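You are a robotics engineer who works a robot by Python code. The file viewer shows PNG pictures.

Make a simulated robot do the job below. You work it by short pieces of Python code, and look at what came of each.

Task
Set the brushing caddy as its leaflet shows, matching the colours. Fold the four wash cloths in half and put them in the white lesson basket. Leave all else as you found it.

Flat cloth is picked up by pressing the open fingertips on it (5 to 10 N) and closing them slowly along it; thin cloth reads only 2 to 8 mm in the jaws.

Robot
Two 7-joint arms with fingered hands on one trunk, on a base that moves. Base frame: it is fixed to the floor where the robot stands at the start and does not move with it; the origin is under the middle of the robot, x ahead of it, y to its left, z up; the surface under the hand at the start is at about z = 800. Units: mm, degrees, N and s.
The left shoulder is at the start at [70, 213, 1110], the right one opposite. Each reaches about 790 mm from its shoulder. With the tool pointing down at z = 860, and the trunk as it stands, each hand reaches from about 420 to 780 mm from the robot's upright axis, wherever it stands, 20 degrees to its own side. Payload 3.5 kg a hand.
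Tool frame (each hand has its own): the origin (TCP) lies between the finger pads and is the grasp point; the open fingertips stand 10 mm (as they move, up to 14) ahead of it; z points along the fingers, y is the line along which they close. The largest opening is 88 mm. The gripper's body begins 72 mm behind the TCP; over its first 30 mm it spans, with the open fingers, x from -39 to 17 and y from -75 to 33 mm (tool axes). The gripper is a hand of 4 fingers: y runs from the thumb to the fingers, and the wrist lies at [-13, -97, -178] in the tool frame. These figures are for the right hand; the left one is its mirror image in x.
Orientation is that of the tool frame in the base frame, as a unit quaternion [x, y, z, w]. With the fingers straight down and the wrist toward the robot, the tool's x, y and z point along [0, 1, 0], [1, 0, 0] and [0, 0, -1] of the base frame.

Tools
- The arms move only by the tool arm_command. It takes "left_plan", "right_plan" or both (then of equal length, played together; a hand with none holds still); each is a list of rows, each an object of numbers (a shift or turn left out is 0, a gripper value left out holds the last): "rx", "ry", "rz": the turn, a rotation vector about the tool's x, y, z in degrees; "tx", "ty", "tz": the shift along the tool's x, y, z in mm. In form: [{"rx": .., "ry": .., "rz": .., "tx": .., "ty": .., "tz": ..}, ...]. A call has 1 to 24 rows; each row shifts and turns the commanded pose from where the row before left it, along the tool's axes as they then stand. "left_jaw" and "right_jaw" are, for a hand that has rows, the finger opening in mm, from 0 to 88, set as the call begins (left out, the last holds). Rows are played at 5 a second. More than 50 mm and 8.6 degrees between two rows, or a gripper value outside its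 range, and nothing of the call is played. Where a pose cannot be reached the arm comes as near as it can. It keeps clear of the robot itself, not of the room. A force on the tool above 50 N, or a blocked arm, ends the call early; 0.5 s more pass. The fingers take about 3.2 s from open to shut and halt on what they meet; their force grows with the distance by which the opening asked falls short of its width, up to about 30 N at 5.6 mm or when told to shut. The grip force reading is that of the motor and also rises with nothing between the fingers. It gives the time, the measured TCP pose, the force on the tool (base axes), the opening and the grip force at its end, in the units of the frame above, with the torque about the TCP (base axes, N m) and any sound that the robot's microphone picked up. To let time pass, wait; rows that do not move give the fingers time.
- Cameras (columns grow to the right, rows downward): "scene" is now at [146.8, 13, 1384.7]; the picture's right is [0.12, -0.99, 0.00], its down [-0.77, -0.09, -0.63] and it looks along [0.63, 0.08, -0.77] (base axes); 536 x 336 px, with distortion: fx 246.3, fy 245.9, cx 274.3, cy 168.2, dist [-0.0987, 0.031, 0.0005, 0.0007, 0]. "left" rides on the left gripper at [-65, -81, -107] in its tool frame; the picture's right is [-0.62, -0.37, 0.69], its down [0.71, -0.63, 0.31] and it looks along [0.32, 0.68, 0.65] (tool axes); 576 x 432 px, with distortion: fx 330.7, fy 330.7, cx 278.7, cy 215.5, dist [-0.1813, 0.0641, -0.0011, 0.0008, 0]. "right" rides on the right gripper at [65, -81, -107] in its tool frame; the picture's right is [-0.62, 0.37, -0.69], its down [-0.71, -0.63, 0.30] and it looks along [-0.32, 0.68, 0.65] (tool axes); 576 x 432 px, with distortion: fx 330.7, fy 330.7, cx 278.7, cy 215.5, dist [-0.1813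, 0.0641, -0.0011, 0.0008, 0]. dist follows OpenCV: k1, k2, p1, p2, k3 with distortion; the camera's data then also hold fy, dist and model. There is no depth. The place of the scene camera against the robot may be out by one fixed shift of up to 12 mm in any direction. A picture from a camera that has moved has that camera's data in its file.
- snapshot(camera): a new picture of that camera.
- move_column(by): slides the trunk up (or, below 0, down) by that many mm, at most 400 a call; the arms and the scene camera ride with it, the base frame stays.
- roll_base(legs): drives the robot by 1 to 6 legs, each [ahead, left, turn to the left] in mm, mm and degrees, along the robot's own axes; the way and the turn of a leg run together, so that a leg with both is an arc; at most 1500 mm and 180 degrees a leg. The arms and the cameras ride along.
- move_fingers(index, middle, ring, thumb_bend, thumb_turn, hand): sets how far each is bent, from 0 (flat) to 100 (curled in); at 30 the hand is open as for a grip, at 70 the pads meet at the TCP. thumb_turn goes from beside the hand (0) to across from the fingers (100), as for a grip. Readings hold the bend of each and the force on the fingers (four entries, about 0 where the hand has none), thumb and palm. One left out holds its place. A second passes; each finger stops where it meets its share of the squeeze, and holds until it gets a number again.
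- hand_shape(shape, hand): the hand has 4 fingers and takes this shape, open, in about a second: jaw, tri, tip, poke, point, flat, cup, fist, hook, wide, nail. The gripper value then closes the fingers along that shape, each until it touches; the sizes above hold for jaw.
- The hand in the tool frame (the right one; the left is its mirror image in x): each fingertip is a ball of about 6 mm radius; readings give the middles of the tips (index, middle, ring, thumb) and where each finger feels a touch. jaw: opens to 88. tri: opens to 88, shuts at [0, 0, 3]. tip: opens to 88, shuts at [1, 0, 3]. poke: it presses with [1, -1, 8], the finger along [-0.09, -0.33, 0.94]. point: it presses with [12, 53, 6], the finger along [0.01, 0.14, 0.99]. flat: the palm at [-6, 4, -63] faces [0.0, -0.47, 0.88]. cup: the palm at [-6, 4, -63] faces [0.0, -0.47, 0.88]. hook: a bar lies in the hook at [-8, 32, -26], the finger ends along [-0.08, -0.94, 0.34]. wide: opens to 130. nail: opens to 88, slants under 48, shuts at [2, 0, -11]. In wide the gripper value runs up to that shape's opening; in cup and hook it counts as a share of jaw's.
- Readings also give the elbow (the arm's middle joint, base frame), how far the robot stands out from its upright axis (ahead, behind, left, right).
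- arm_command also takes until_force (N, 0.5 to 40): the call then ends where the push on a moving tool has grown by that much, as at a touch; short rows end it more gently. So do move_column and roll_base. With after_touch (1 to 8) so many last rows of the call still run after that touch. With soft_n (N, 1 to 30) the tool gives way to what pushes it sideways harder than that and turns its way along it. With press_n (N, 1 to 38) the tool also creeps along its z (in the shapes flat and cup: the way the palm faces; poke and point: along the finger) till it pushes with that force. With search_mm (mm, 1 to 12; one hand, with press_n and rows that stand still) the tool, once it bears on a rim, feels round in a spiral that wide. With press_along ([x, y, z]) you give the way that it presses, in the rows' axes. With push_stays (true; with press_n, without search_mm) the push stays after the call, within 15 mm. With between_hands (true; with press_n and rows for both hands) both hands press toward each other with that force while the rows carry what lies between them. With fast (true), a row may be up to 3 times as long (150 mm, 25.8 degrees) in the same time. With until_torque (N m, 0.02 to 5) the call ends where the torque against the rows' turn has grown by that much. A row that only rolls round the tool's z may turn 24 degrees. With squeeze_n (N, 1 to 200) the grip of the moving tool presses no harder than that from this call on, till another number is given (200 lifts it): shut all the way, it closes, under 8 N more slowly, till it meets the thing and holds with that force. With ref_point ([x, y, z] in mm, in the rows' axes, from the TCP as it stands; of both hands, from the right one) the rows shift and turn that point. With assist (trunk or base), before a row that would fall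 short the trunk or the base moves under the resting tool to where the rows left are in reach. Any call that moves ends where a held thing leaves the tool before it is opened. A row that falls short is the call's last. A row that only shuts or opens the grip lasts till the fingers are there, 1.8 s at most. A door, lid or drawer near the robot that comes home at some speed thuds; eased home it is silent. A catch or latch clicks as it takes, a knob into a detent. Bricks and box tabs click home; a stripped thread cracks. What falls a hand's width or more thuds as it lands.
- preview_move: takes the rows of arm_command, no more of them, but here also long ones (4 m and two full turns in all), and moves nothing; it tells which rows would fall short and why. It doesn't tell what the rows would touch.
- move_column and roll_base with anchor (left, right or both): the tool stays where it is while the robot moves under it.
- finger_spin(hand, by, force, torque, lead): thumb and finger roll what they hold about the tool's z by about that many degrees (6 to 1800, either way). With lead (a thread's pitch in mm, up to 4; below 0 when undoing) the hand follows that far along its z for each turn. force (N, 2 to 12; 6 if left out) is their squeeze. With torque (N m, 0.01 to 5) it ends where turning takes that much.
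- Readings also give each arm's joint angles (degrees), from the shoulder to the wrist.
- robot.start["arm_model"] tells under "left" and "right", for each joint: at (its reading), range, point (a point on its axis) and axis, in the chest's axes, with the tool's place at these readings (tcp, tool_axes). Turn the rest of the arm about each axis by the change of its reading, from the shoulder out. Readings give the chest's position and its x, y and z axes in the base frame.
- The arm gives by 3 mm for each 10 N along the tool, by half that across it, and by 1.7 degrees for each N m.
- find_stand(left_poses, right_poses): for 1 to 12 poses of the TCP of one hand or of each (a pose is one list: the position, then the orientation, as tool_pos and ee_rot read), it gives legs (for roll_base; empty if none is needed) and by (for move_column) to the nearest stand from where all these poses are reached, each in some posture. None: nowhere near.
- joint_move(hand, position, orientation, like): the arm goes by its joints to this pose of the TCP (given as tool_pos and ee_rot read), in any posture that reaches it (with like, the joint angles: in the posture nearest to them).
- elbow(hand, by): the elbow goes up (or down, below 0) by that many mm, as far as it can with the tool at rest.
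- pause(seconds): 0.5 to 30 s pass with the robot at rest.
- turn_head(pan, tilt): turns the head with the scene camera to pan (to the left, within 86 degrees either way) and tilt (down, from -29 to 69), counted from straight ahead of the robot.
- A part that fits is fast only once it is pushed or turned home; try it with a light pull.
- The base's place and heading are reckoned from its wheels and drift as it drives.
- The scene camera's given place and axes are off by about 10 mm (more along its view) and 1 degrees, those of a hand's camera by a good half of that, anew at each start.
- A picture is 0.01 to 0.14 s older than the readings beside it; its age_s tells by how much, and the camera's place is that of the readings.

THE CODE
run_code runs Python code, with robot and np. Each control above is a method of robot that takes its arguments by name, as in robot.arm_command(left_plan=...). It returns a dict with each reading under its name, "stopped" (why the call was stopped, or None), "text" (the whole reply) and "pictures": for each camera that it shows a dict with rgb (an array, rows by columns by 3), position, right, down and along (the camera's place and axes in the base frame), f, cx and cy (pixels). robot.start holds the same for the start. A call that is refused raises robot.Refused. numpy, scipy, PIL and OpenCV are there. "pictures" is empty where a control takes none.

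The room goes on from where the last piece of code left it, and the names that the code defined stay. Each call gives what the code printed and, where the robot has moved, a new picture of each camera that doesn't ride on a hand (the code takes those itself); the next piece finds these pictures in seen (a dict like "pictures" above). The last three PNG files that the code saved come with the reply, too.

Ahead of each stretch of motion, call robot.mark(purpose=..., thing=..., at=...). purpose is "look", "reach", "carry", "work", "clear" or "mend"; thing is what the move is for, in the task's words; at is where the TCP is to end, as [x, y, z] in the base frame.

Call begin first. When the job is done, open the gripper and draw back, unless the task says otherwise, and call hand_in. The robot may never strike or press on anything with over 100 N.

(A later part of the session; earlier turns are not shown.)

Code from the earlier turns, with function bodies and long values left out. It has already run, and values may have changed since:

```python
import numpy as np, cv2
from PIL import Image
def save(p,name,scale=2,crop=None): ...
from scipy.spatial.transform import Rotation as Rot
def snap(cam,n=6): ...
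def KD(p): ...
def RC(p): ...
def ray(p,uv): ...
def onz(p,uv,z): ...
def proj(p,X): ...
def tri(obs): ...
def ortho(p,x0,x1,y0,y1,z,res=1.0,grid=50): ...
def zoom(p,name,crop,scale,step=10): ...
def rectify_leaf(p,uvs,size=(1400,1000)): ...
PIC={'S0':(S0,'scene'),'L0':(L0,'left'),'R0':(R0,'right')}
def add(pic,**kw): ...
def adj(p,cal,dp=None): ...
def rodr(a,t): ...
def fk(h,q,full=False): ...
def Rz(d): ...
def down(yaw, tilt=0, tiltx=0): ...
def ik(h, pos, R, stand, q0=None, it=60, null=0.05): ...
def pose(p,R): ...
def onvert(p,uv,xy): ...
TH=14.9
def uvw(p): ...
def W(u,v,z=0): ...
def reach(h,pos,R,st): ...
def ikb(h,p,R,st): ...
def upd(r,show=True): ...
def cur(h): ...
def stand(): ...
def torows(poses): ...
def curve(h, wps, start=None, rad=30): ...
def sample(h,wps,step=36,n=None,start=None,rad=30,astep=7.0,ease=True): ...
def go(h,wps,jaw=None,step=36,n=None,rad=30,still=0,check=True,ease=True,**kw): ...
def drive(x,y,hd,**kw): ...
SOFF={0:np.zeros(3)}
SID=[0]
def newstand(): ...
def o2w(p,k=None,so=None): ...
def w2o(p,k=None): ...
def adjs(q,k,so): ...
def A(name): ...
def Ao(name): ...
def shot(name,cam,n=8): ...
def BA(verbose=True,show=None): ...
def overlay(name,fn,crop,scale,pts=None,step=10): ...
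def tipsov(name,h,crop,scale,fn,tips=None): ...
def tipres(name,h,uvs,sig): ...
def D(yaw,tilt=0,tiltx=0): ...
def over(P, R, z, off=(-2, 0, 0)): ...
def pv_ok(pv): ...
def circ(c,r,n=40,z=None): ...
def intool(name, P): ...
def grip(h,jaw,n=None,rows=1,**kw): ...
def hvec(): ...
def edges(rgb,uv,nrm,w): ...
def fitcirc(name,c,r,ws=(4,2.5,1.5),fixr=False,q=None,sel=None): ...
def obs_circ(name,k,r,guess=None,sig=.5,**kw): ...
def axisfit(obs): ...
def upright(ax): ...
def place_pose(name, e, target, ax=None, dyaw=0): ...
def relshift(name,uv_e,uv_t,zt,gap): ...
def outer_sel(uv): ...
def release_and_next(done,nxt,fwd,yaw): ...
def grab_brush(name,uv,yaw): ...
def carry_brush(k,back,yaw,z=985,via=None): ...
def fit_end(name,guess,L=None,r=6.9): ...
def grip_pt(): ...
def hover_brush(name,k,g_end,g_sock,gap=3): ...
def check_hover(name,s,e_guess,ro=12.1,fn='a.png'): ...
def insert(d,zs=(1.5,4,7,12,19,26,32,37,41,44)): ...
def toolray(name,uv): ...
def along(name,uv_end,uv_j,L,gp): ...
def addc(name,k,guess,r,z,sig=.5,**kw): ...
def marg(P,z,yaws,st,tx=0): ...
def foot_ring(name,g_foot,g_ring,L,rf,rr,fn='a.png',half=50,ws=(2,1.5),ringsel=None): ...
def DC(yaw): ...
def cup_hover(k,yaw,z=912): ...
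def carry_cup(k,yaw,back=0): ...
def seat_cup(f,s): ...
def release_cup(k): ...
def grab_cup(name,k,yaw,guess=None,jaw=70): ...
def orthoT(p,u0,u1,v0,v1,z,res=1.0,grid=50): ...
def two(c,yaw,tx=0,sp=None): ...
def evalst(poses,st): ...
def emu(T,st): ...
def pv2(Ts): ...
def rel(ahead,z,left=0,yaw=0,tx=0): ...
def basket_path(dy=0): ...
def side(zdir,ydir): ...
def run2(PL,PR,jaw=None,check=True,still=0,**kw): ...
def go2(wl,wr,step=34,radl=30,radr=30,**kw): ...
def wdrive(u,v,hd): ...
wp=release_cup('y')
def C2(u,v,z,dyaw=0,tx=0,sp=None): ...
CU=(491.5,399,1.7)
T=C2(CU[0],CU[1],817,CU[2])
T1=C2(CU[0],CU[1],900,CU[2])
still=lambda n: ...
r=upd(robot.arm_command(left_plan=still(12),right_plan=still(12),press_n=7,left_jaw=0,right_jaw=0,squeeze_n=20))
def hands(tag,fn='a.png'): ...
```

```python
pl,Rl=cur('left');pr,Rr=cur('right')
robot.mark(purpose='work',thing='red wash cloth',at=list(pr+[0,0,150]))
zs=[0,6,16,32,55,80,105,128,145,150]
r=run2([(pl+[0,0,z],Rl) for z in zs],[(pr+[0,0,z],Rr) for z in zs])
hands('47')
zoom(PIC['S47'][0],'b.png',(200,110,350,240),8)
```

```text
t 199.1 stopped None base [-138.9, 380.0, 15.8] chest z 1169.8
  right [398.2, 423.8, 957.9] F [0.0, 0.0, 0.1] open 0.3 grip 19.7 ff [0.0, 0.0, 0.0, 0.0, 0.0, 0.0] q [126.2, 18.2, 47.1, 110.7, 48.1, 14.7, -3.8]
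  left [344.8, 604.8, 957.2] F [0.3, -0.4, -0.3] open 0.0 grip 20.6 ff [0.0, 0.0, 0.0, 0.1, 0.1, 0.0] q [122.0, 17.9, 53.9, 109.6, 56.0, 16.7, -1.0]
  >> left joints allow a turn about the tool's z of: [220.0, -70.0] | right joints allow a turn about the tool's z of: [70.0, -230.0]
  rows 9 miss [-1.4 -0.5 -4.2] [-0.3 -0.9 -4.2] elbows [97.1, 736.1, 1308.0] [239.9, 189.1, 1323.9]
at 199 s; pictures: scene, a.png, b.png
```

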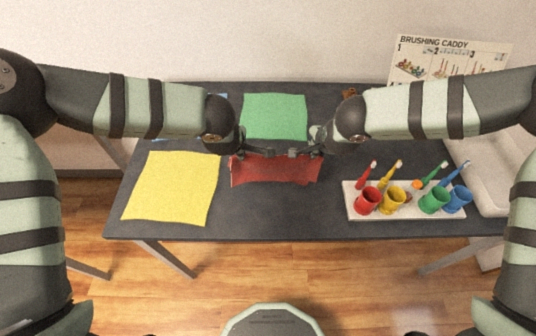

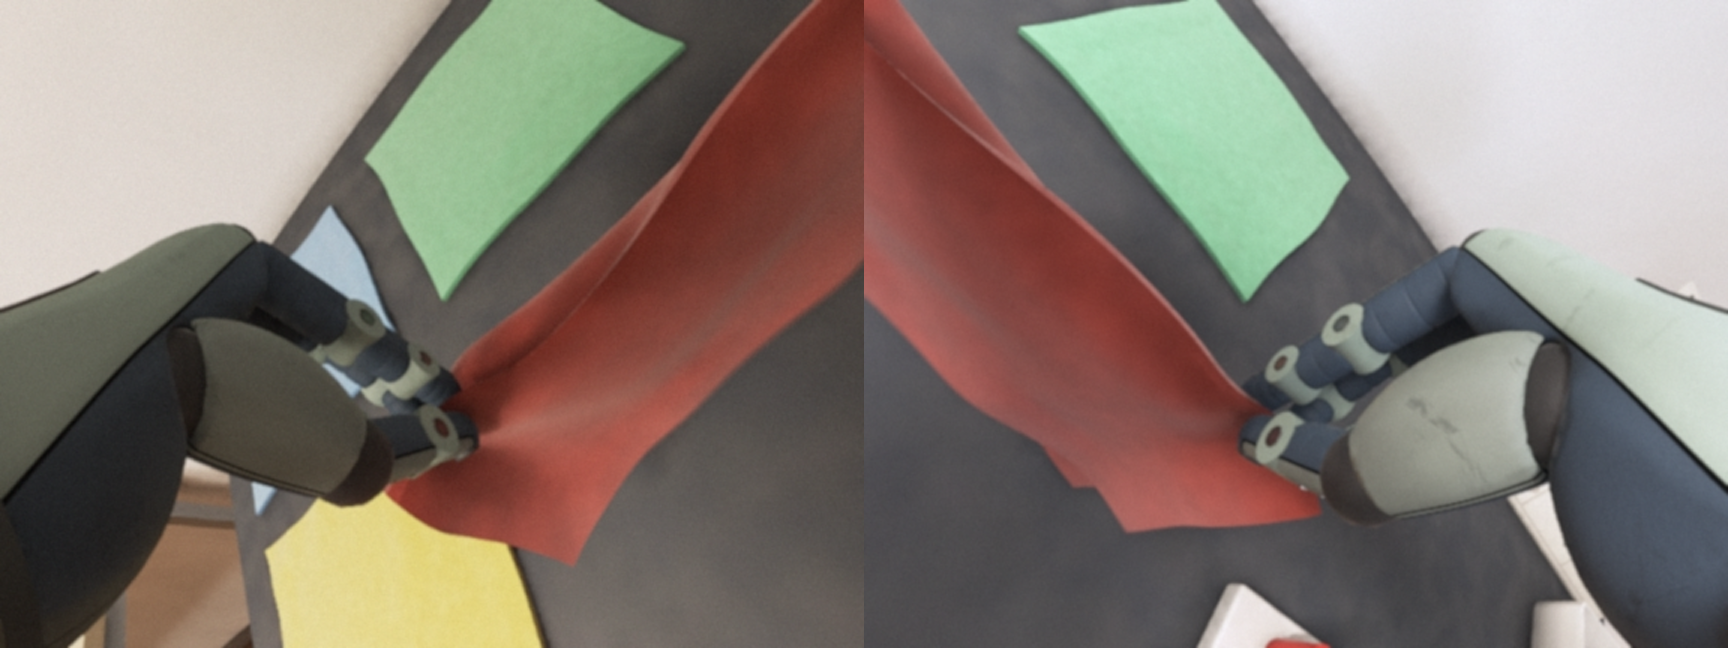

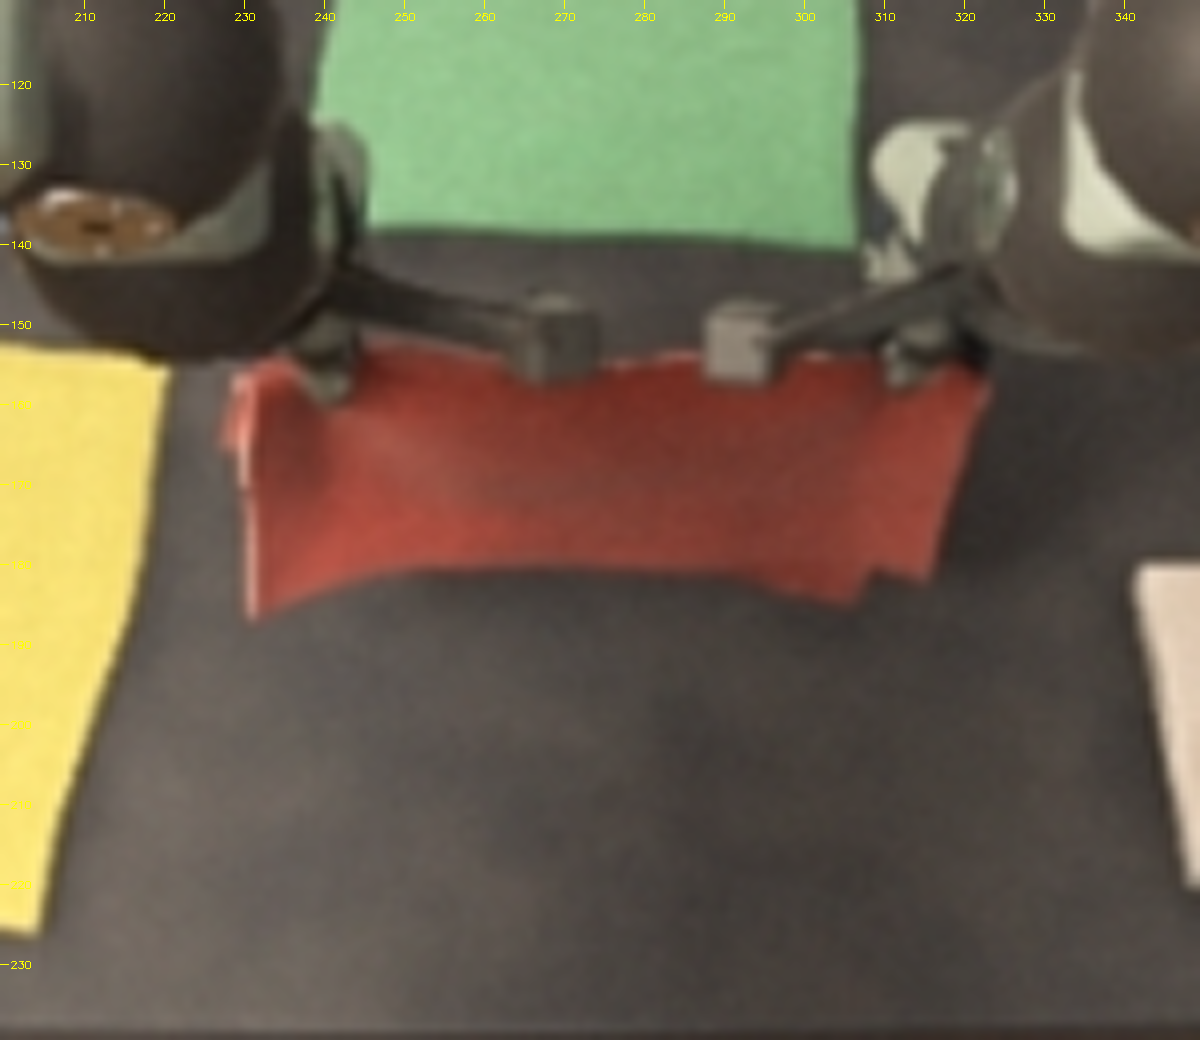

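```python
def t2(*o):
    X,e=tri([(A(n),uv) for n,uv in o]);print(uvw(X).round(),np.round(e,1));return X
t2(('S47',(230.4,186.6)),('L47',(382.7,376.7)));t2(('S47',(315.5,181.8)),('R47',(176,355.3)));t2(('S47',(306.3,184.5)),('R47',(138.7,324.7)))
print(uvw(o2w(cur('left')[0])),uvw(o2w(cur('right')[0])))
def enh(name,crop,scale,g=.6):
    im=PIC[name][0]['rgb'].astype(np.float32)/255;im=(np.clip(im*1.5,0,1)**g*255).astype(np.uint8);return zoom(im,None,crop,scale,20)
Image.fromarray(enh('L47',(230,0,576,400),3)).save('a.png');Image.fromarray(enh('R47',(0,0,346,400),3)).save('b.png')
```

```text
[449. 524. 858.] [0.9 0.9]
[476. 279. 846.] [1.3 1.3]
[486. 302. 811.] [0.1 0.1]
[489.92343707 493.84336251 957.2       ] [494.09158477 305.17649593 957.9       ]
at 199 s; pictures: a.png, b.png
```

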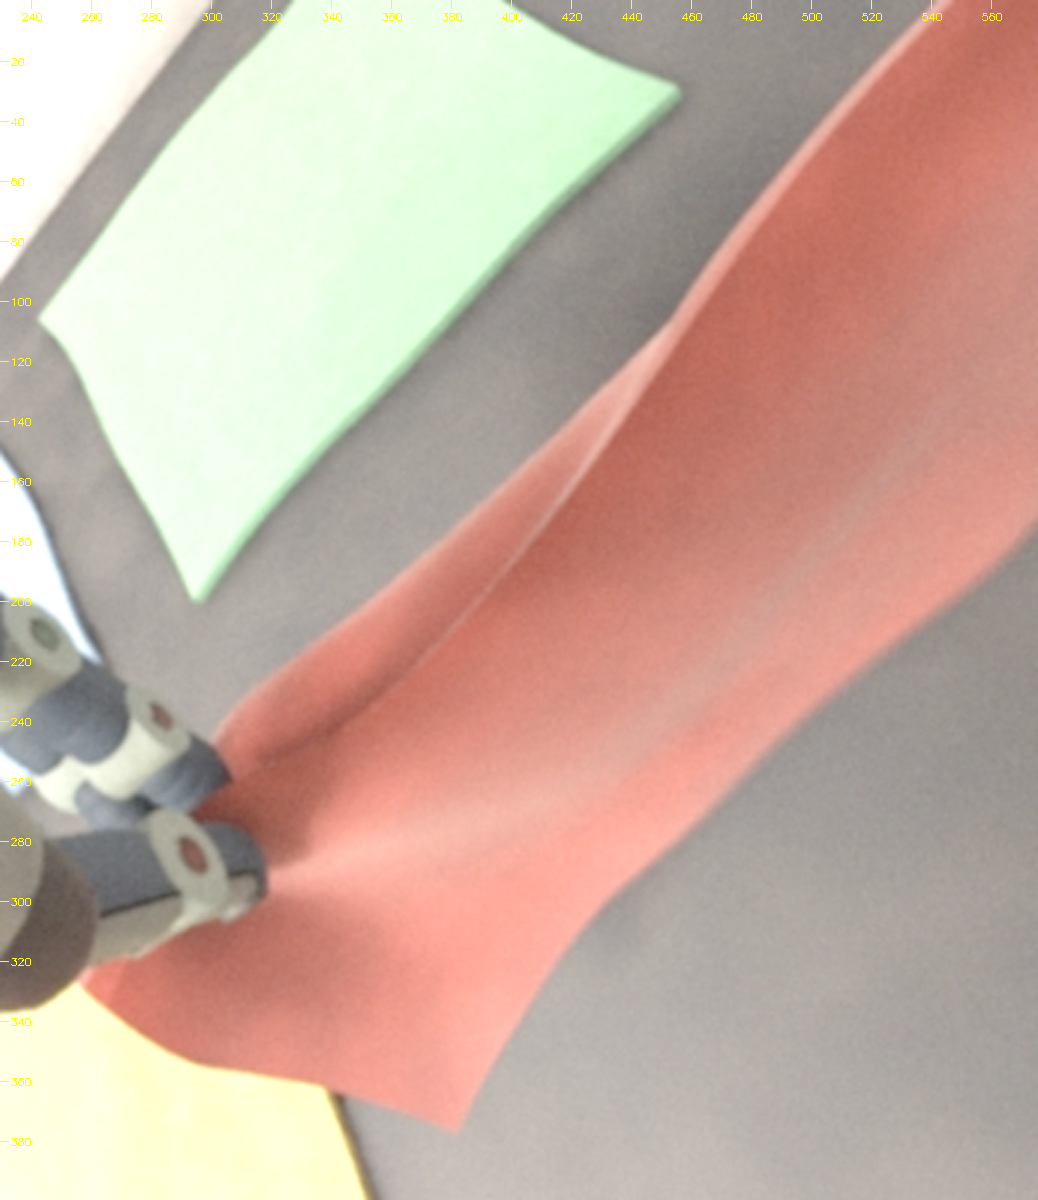

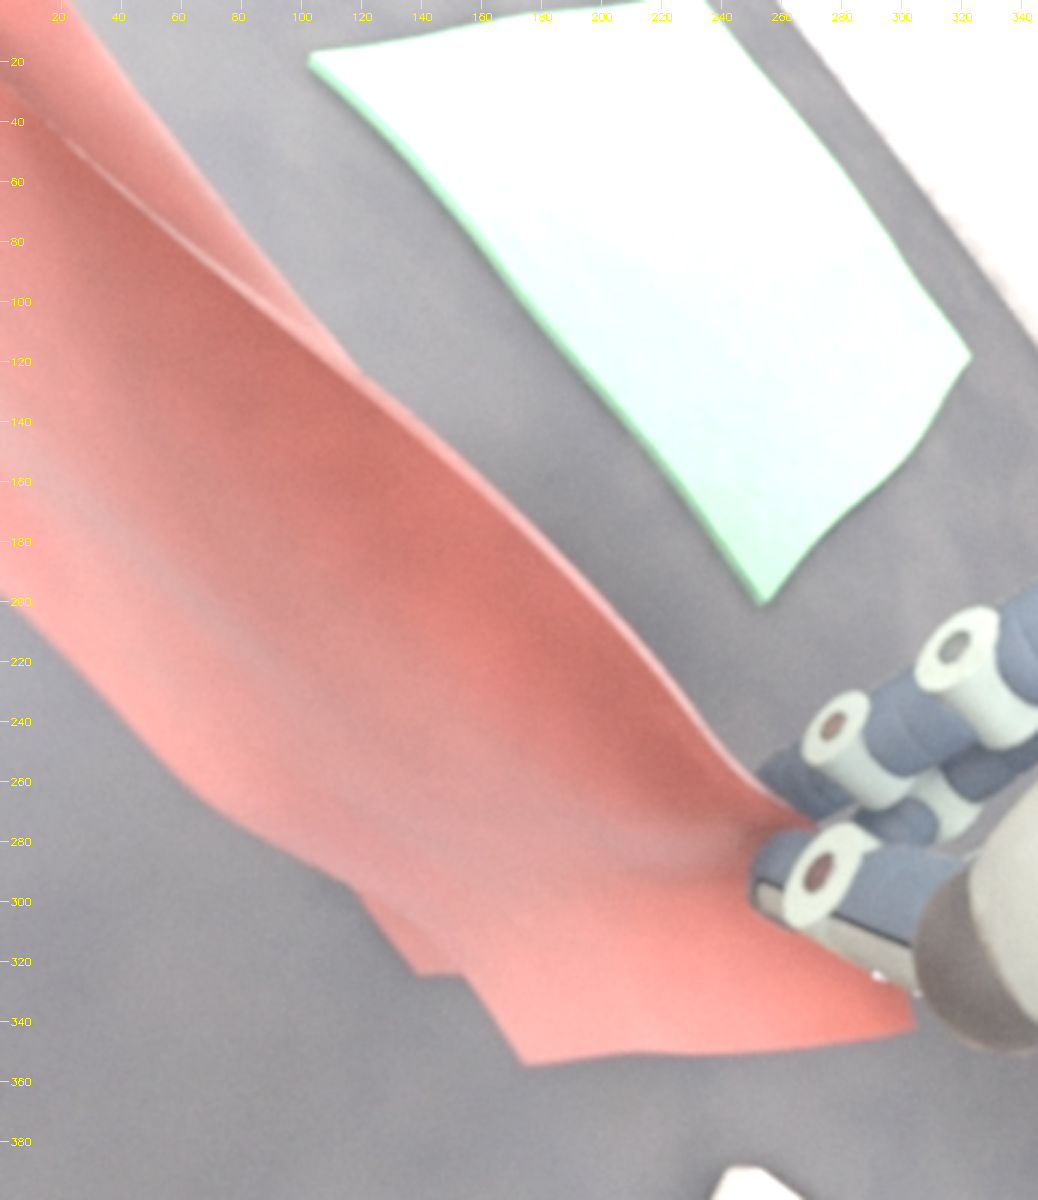

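```python
def cframe():
    (pl,Rl),(pr,Rr)=cur('left'),cur('right')
    R=Rot.from_matrix([Rl,Rr]).mean().as_matrix();c=(pl+pr)/2
    return c,R
def go2c(wps,step=30,rad=30,dl=(0,0,0),dr=(0,0,0),astep=6.0,**kw):
    c,R=cframe();ps=sample('right',wps,step,start=(c,R),rad=rad,astep=astep);out={}
    for h,dd in(('left',dl),('right',dr)):
        p,Rh=cur(h);o=R.T@(p-c);Ro=R.T@Rh;n=len(ps)-1
        out[h]=[(pp+RR@o+np.array(dd)*i/n,RR@Ro) for i,(pp,RR) in enumerate(ps)]
    return run2(out['left'],out['right'],**kw)
def CF(u,v,z,dyaw=0,tx=0): return w2o(W(u,v,z)),D(TH+dyaw,0,tx)
robot.mark(purpose='carry',thing='red wash cloth',at=list(w2o(W(451,-400,820))))
c,R=cframe()
go2c([(np.r_[c[:2],1115],R)],step=36)
wdrive(192,-62,-38)
hands('48')
Image.fromarray(orthoT(A('S48'),320,780,-530,-100,855,.5)).save('b.png')
print(uvw(o2w(cframe()[0])))
```

```text
t 201.0 stopped None base [-138.9, 380.0, 15.8] chest z 1170.3
  right [397.3, 424.0, 1114.8] F [0.3, -0.4, -0.3] open 0.3 grip 19.9 ff [0.0, 0.0, 0.0, 0.1, 0.0, 0.0] q [144.8, 19.9, 53.3, 104.8, 55.9, -9.1, -8.7]
  left [344.7, 605.2, 1114.9] F [0.2, -0.1, -0.3] open 0.0 grip 20.3 ff [0.0, 0.1, 0.0, 0.0, 0.0, 0.0] q [139.6, 19.9, 61.9, 103.1, 64.9, -6.0, -7.6]
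  >> left joints allow a turn about the tool's z of: [160.0, -60.0] | right joints allow a turn about the tool's z of: [60.0, -160.0]
  rows 6 miss [-0.1  0.4  0.2] [-0.9  0.2 -0.5] elbows [40.1, 728.0, 1380.1] [178.9, 164.9, 1394.1]
t 204.6 stopped None base [198.7, -7.6, -22.9] chest z 1170.5
  right [644.8, -305.5, 1114.7] F [0.0, -0.3, -0.2] open 0.2 grip 20.6 ff [0.0, 0.0, 0.0, 0.0, 0.0, 0.1] q [144.9, 19.9, 53.3, 104.9, 55.9, -9.0, -8.6]
  left [717.0, -132.1, 1114.4] F [-0.4, -0.5, -0.3] open 0.0 grip 20.0 ff [0.0, 0.0, 0.0, 0.1, 0.0, 0.0] q [139.6, 19.8, 61.9, 103.1, 64.9, -6.0, -7.5]
[ 598.7593712  -389.01274662 1114.55      ]
at 205 s; pictures: scene, a.png, b.png
```

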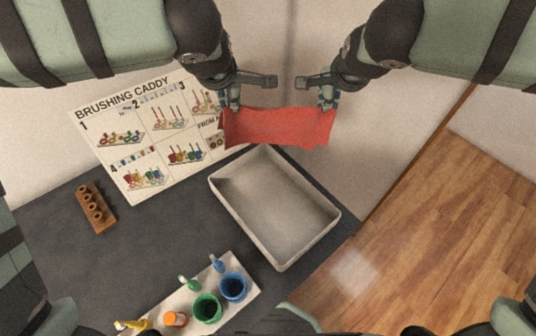

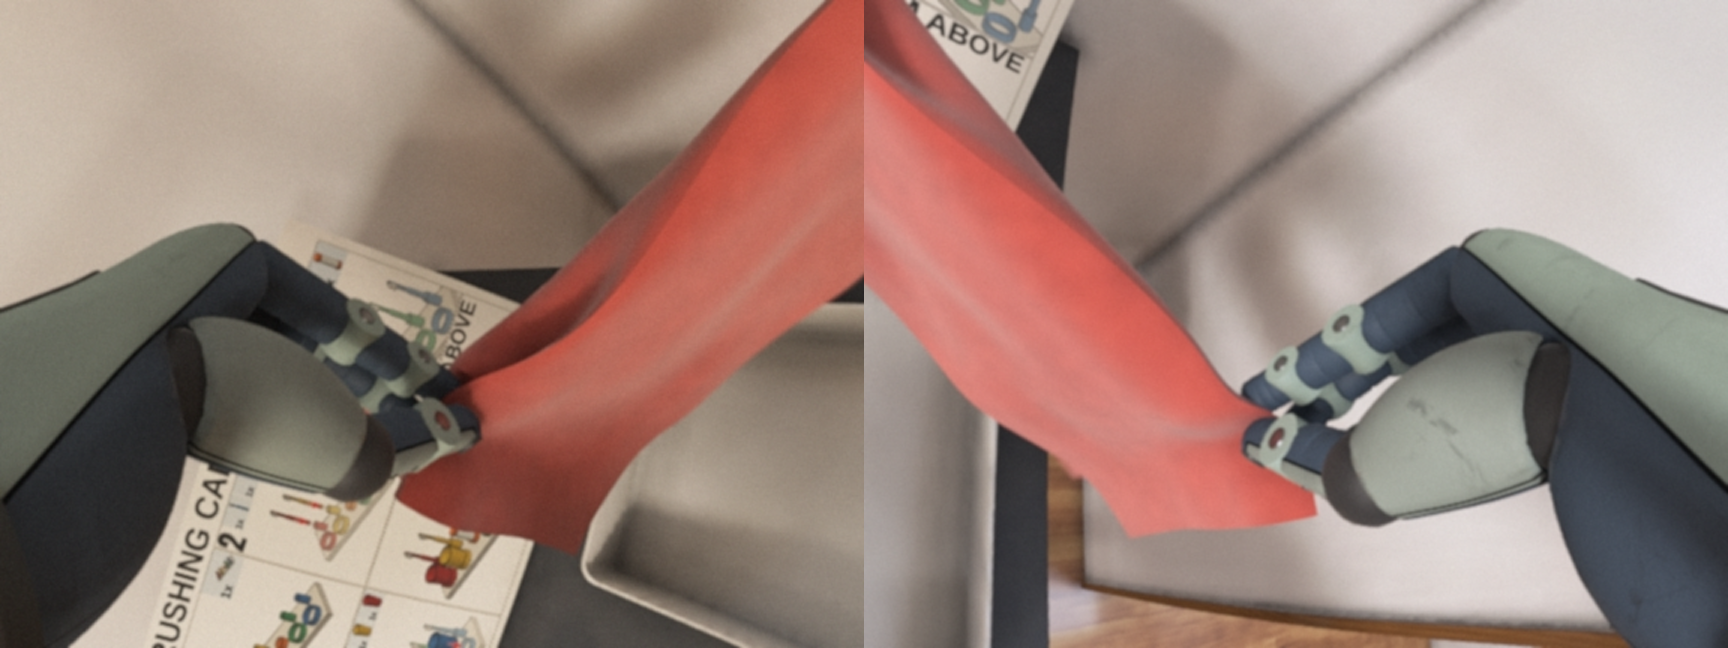

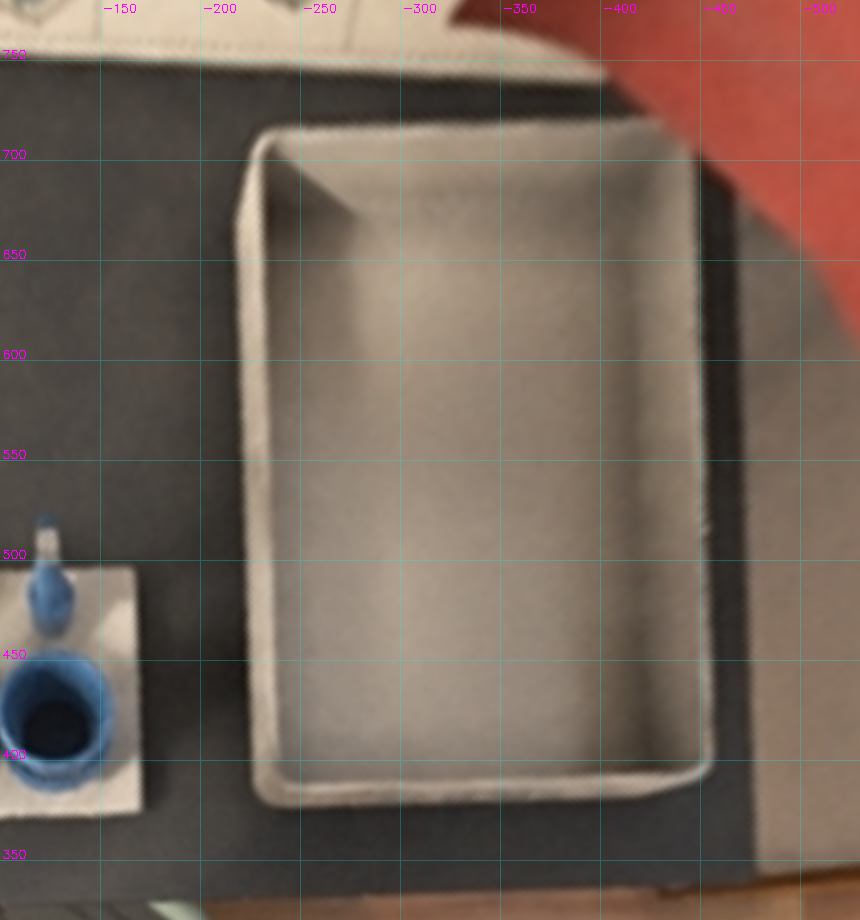

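```python
BU,BV,BY=553,-342,1.3
def BF(du,v,z,tx):
    # v: across the basket, in table numbers as at the first visit
    o=Rz(BY)[:2,:2]@np.array([du,v+342]);return CF(BU+o[0],BV+o[1],z,-90+BY,tx)
wps=[BF(0,-302,1015,10),BF(0,-300,962,10)]
go2c(wps+[BF(0,-305,915,10),BF(0,-350,870,10),BF(0,-390,820,10)],check='only')
go2c(wps,rad=35)
hands('49');zoom(PIC['S49'][0],'b.png',(180,110,370,290),6)
```

```text
18 every row is in reach
left fingertips at the last pose, as now bent (base frame): [[724.0, -208.0, 816.0], [738.0, -204.0, 816.0], [751.0, -198.0, 820.0], [723.0, -196.0, 819.0]]
right fingertips at the last pose, as now bent (base frame): [[555.0, -260.0, 816.0], [540.0, -264.0, 818.0], [525.0, -262.0, 821.0], [545.0, -252.0, 821.0]]
t 210.2 stopped None base [198.7, -7.6, -22.9] chest z 1170.6
  right [522.8, -171.0, 962.6] F [0.8, -0.1, -0.1] open 0.1 grip 19.9 ff [0.1, 0.0, 0.0, 0.0, 0.1, 0.0] q [134.4, -9.5, 62.8, 120.0, 67.9, -19.6, 78.9]
  left [702.9, -119.9, 961.9] F [-0.7, -0.4, -0.2] open 0.0 grip 20.5 ff [0.1, 0.0, 0.1, 0.1, 0.0, 0.1] q [121.1, 28.8, 52.7, 101.8, 37.8, -11.5, -63.6]
  >> left joints allow a turn about the tool's z of: [170.0, -110.0] | right joints allow a turn about the tool's z of: [140.0, -260.0]
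  rows 12 miss [ 0.  -0.3  0.3] [ 0.6 -0.3  0.2] elbows [613.9, 180.1, 1294.9] [406.0, -246.2, 1361.9]
at 210 s; pictures: scene, a.png, b.png
```

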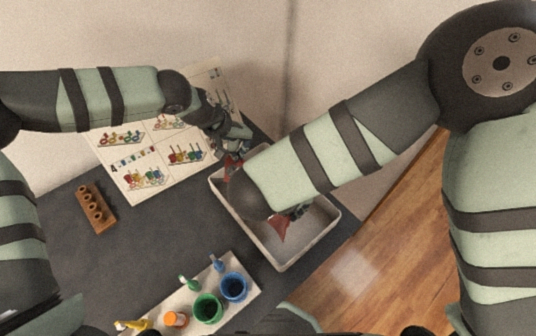

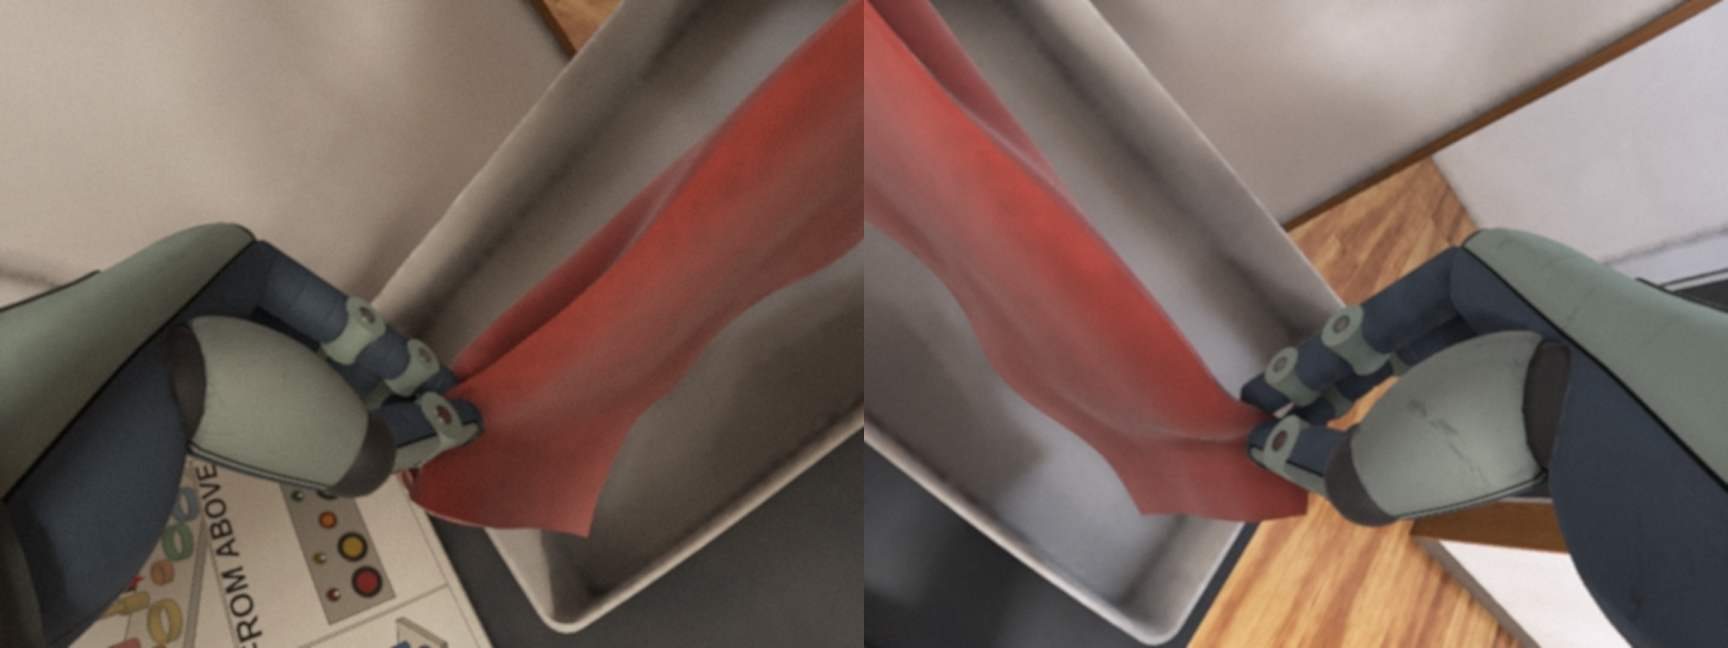

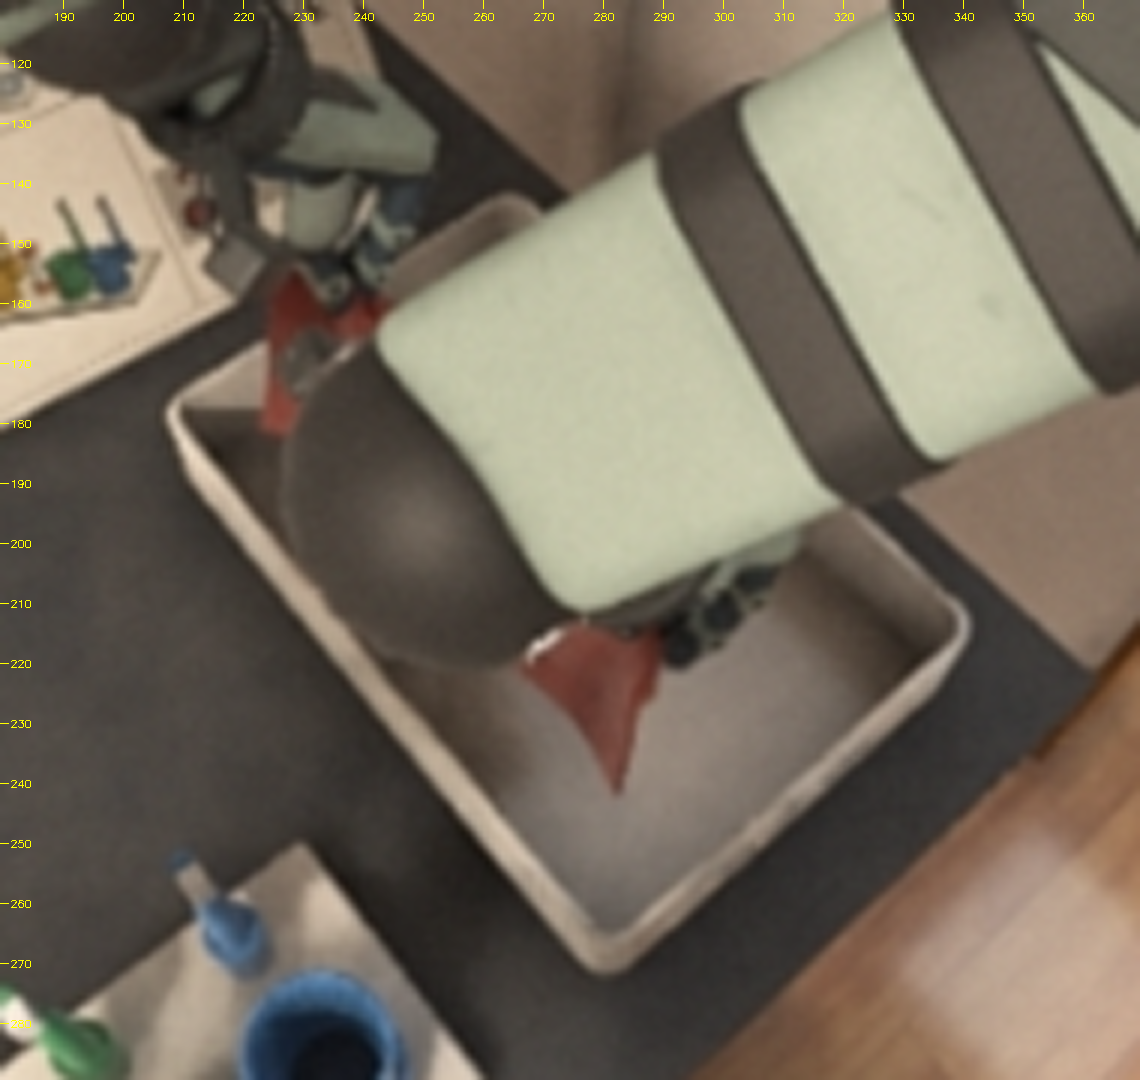

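```python
t2(('S49',(222.5,181.3)),('L49',(391.3,358)));t2(('S49',(282,241.7)),('R49',(185.3,342.7)))
print(uvw(o2w(cur('left')[0])),uvw(o2w(cur('right')[0])))
Image.fromarray(np.hstack([orthoT(A(n),350,750,-480,-200,855,.6) for n in ['L49','S49','R49']])).save('a.png')
Image.fromarray(np.hstack([enh('L49',(230,100,576,432),2.5),enh('R49',(0,100,346,432),2.5)])).save('b.png')
```

```text
[ 658. -249.  883.] [2.3 2.3]
[ 432. -277.  861.] [1.8 1.8]
[ 645.87626994 -299.31766396  961.9       ] [ 458.67998055 -301.5015227   962.6       ]
at 210 s; pictures: a.png, b.png
```

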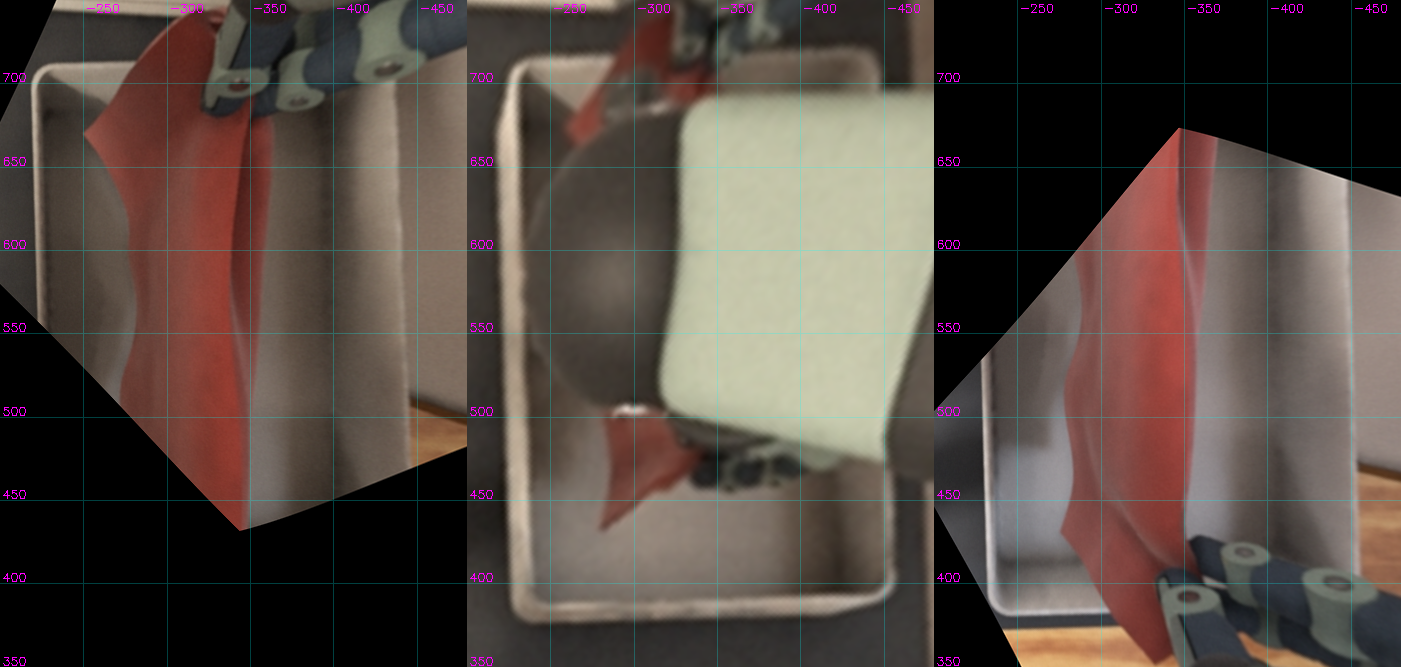

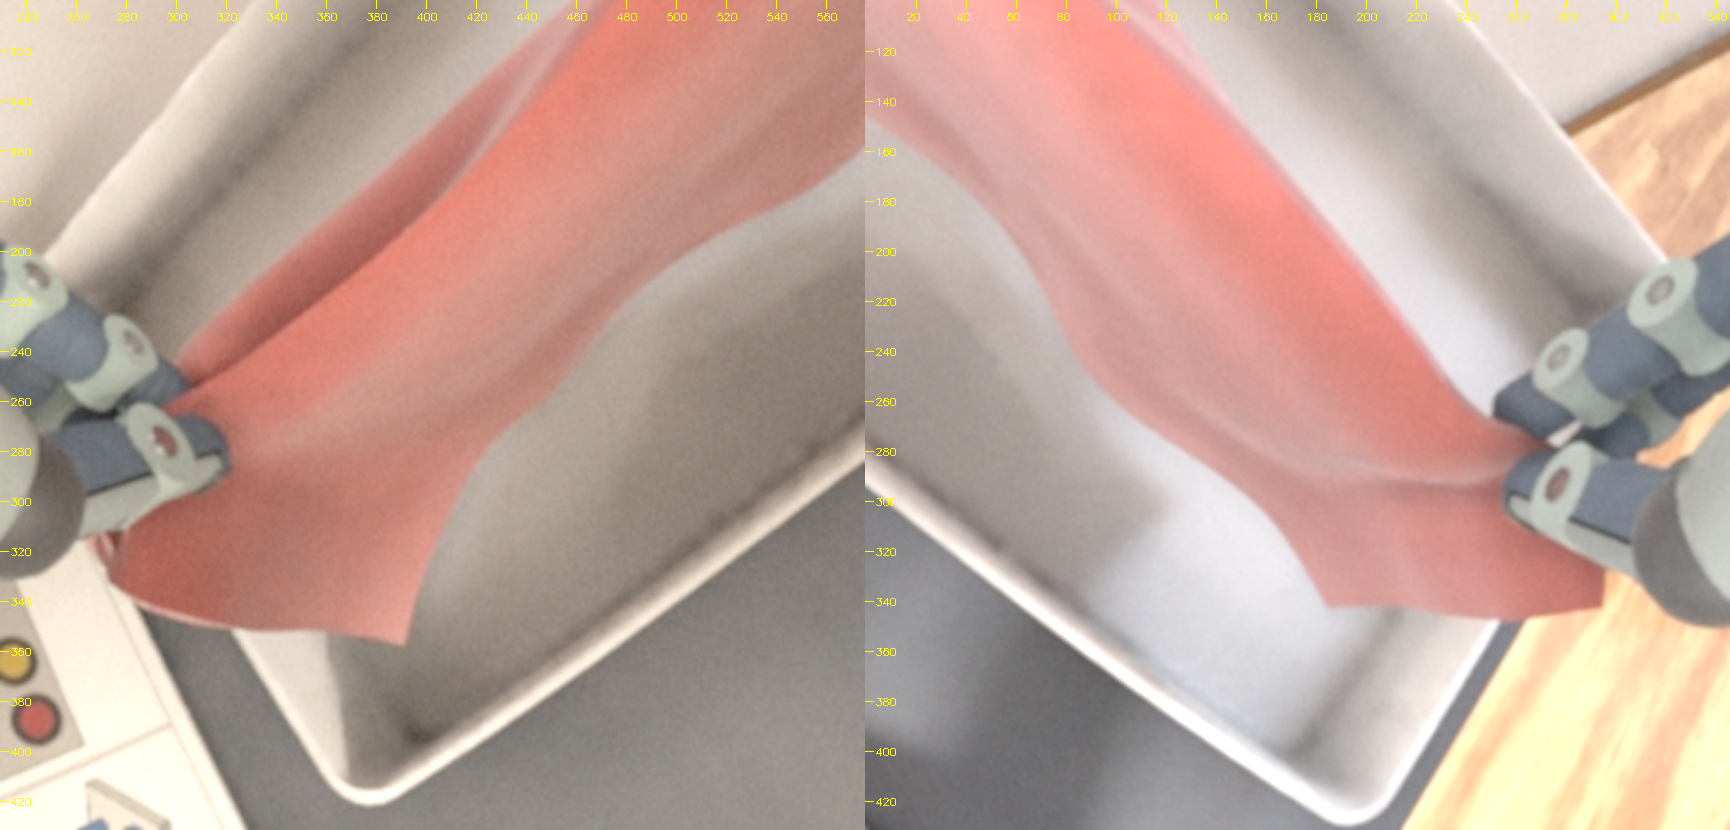

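```python
robot.mark(purpose='work',thing='red wash cloth',at=list(w2o(W(458,-388,820))))
go2c([BF(0,-290,957,10),BF(0,-296,935,10),BF(0,-306,908,10)],rad=8,step=11)
hands('50')
Image.fromarray(np.hstack([orthoT(A(n),350,750,-480,-200,805,.6) for n in ['L50','S50','R50']])).save('b.png')
```

```text
t 212.4 stopped None base [198.7, -7.6, -22.9] chest z 1170.6
  right [523.7, -176.2, 908.1] F [1.0, 0.1, 0.0] open 0.1 grip 20.0 ff [0.0, 0.1, 0.0, 0.1, 0.0, 0.1] q [126.8, -13.5, 56.5, 118.5, 65.2, -11.8, 82.1]
  left [704.6, -125.6, 907.4] F [-1.3, -0.5, -0.3] open 0.0 grip 19.6 ff [0.0, 0.1, 0.1, 0.0, 0.0, 0.0] q [114.2, 26.8, 50.0, 99.6, 32.7, -6.2, -65.9]
  >> left joints allow a turn about the tool's z of: [160.0, -110.0] | right joints allow a turn about the tool's z of: [140.0, -250.0]
  rows 7 miss [ 0.2  0.1 -0.3] [-0.4 -0.1 -0.2] elbows [626.2, 165.0, 1266.0] [431.9, -237.0, 1327.0]
at 213 s; pictures: scene, a.png, b.png
```

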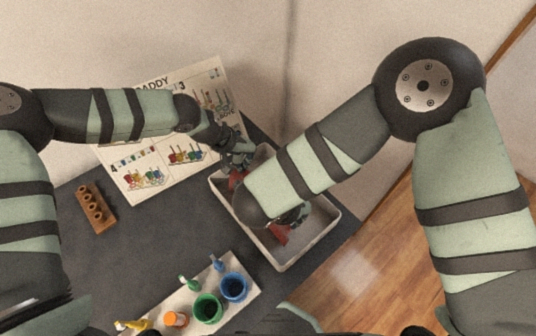

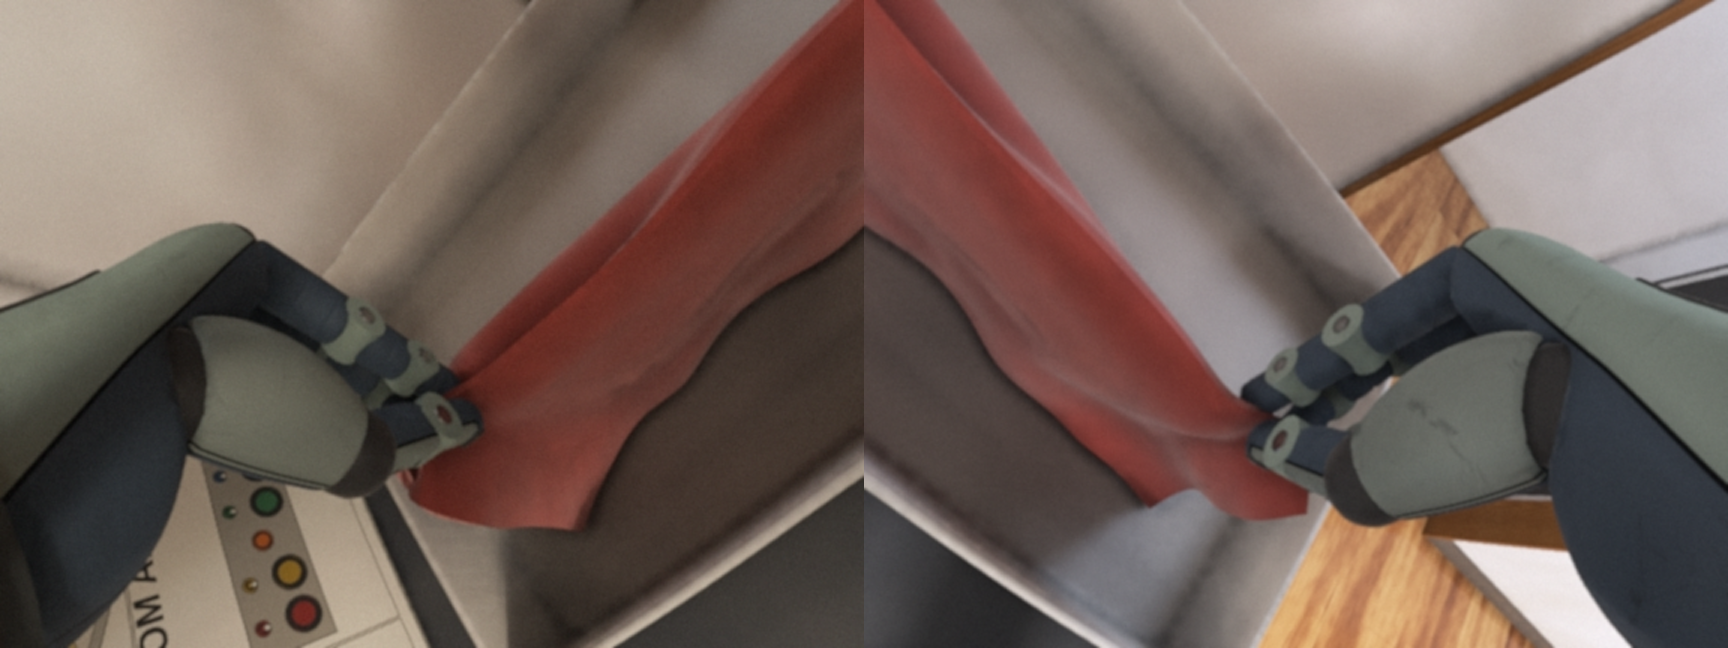

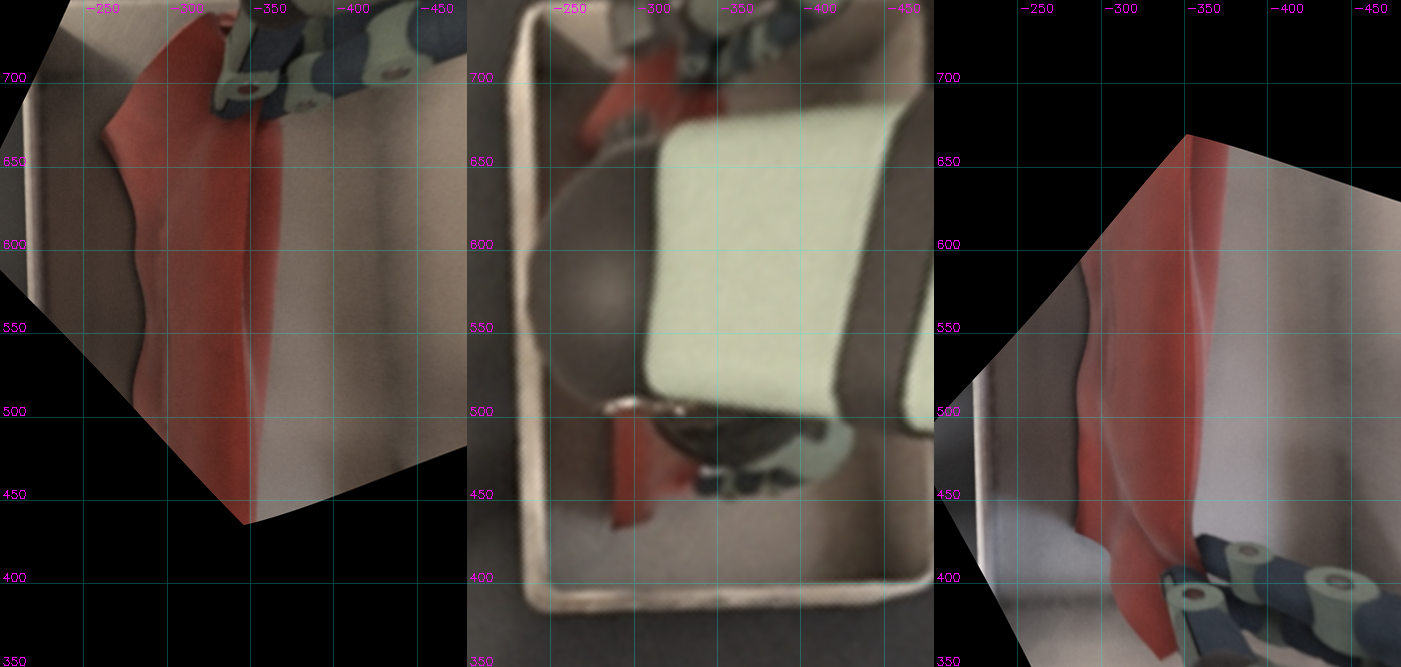

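```python
go2c([BF(0,-335,893,10),BF(0,-362,868,10),BF(0,-376,845,10)],rad=12,step=16)
hands('51')
Image.fromarray(np.hstack([orthoT(A(n),350,750,-480,-200,808,.6) for n in ['L51','S51','R51']])).save('b.png')
```

```text
t 215.3 stopped None base [198.7, -7.6, -22.9] chest z 1170.6
  right [544.5, -243.0, 845.0] F [0.9, -0.2, 0.3] open 0.1 grip 20.1 ff [0.0, 0.1, 0.0, 0.1, 0.0, 0.0] q [117.2, -8.5, 42.0, 113.5, 58.8, 0.5, 72.6]
  left [724.9, -191.5, 845.0] F [-0.9, -0.2, -0.4] open 0.0 grip 19.8 ff [0.0, 0.0, 0.0, 0.0, 0.0, 0.0] q [101.5, 13.3, 50.7, 79.0, 29.5, -8.1, -67.3]
  >> left joints allow a turn about the tool's z of: [60.0, -80.0] | right joints allow a turn about the tool's z of: [160.0, -250.0]
  rows 8 miss [0.5 0.8 0.3] [ 0.8  0.7 -0.3] elbows [630.0, 90.1, 1211.0] [450.1, -276.9, 1283.0]
at 215 s; pictures: scene, a.png, b.png
```

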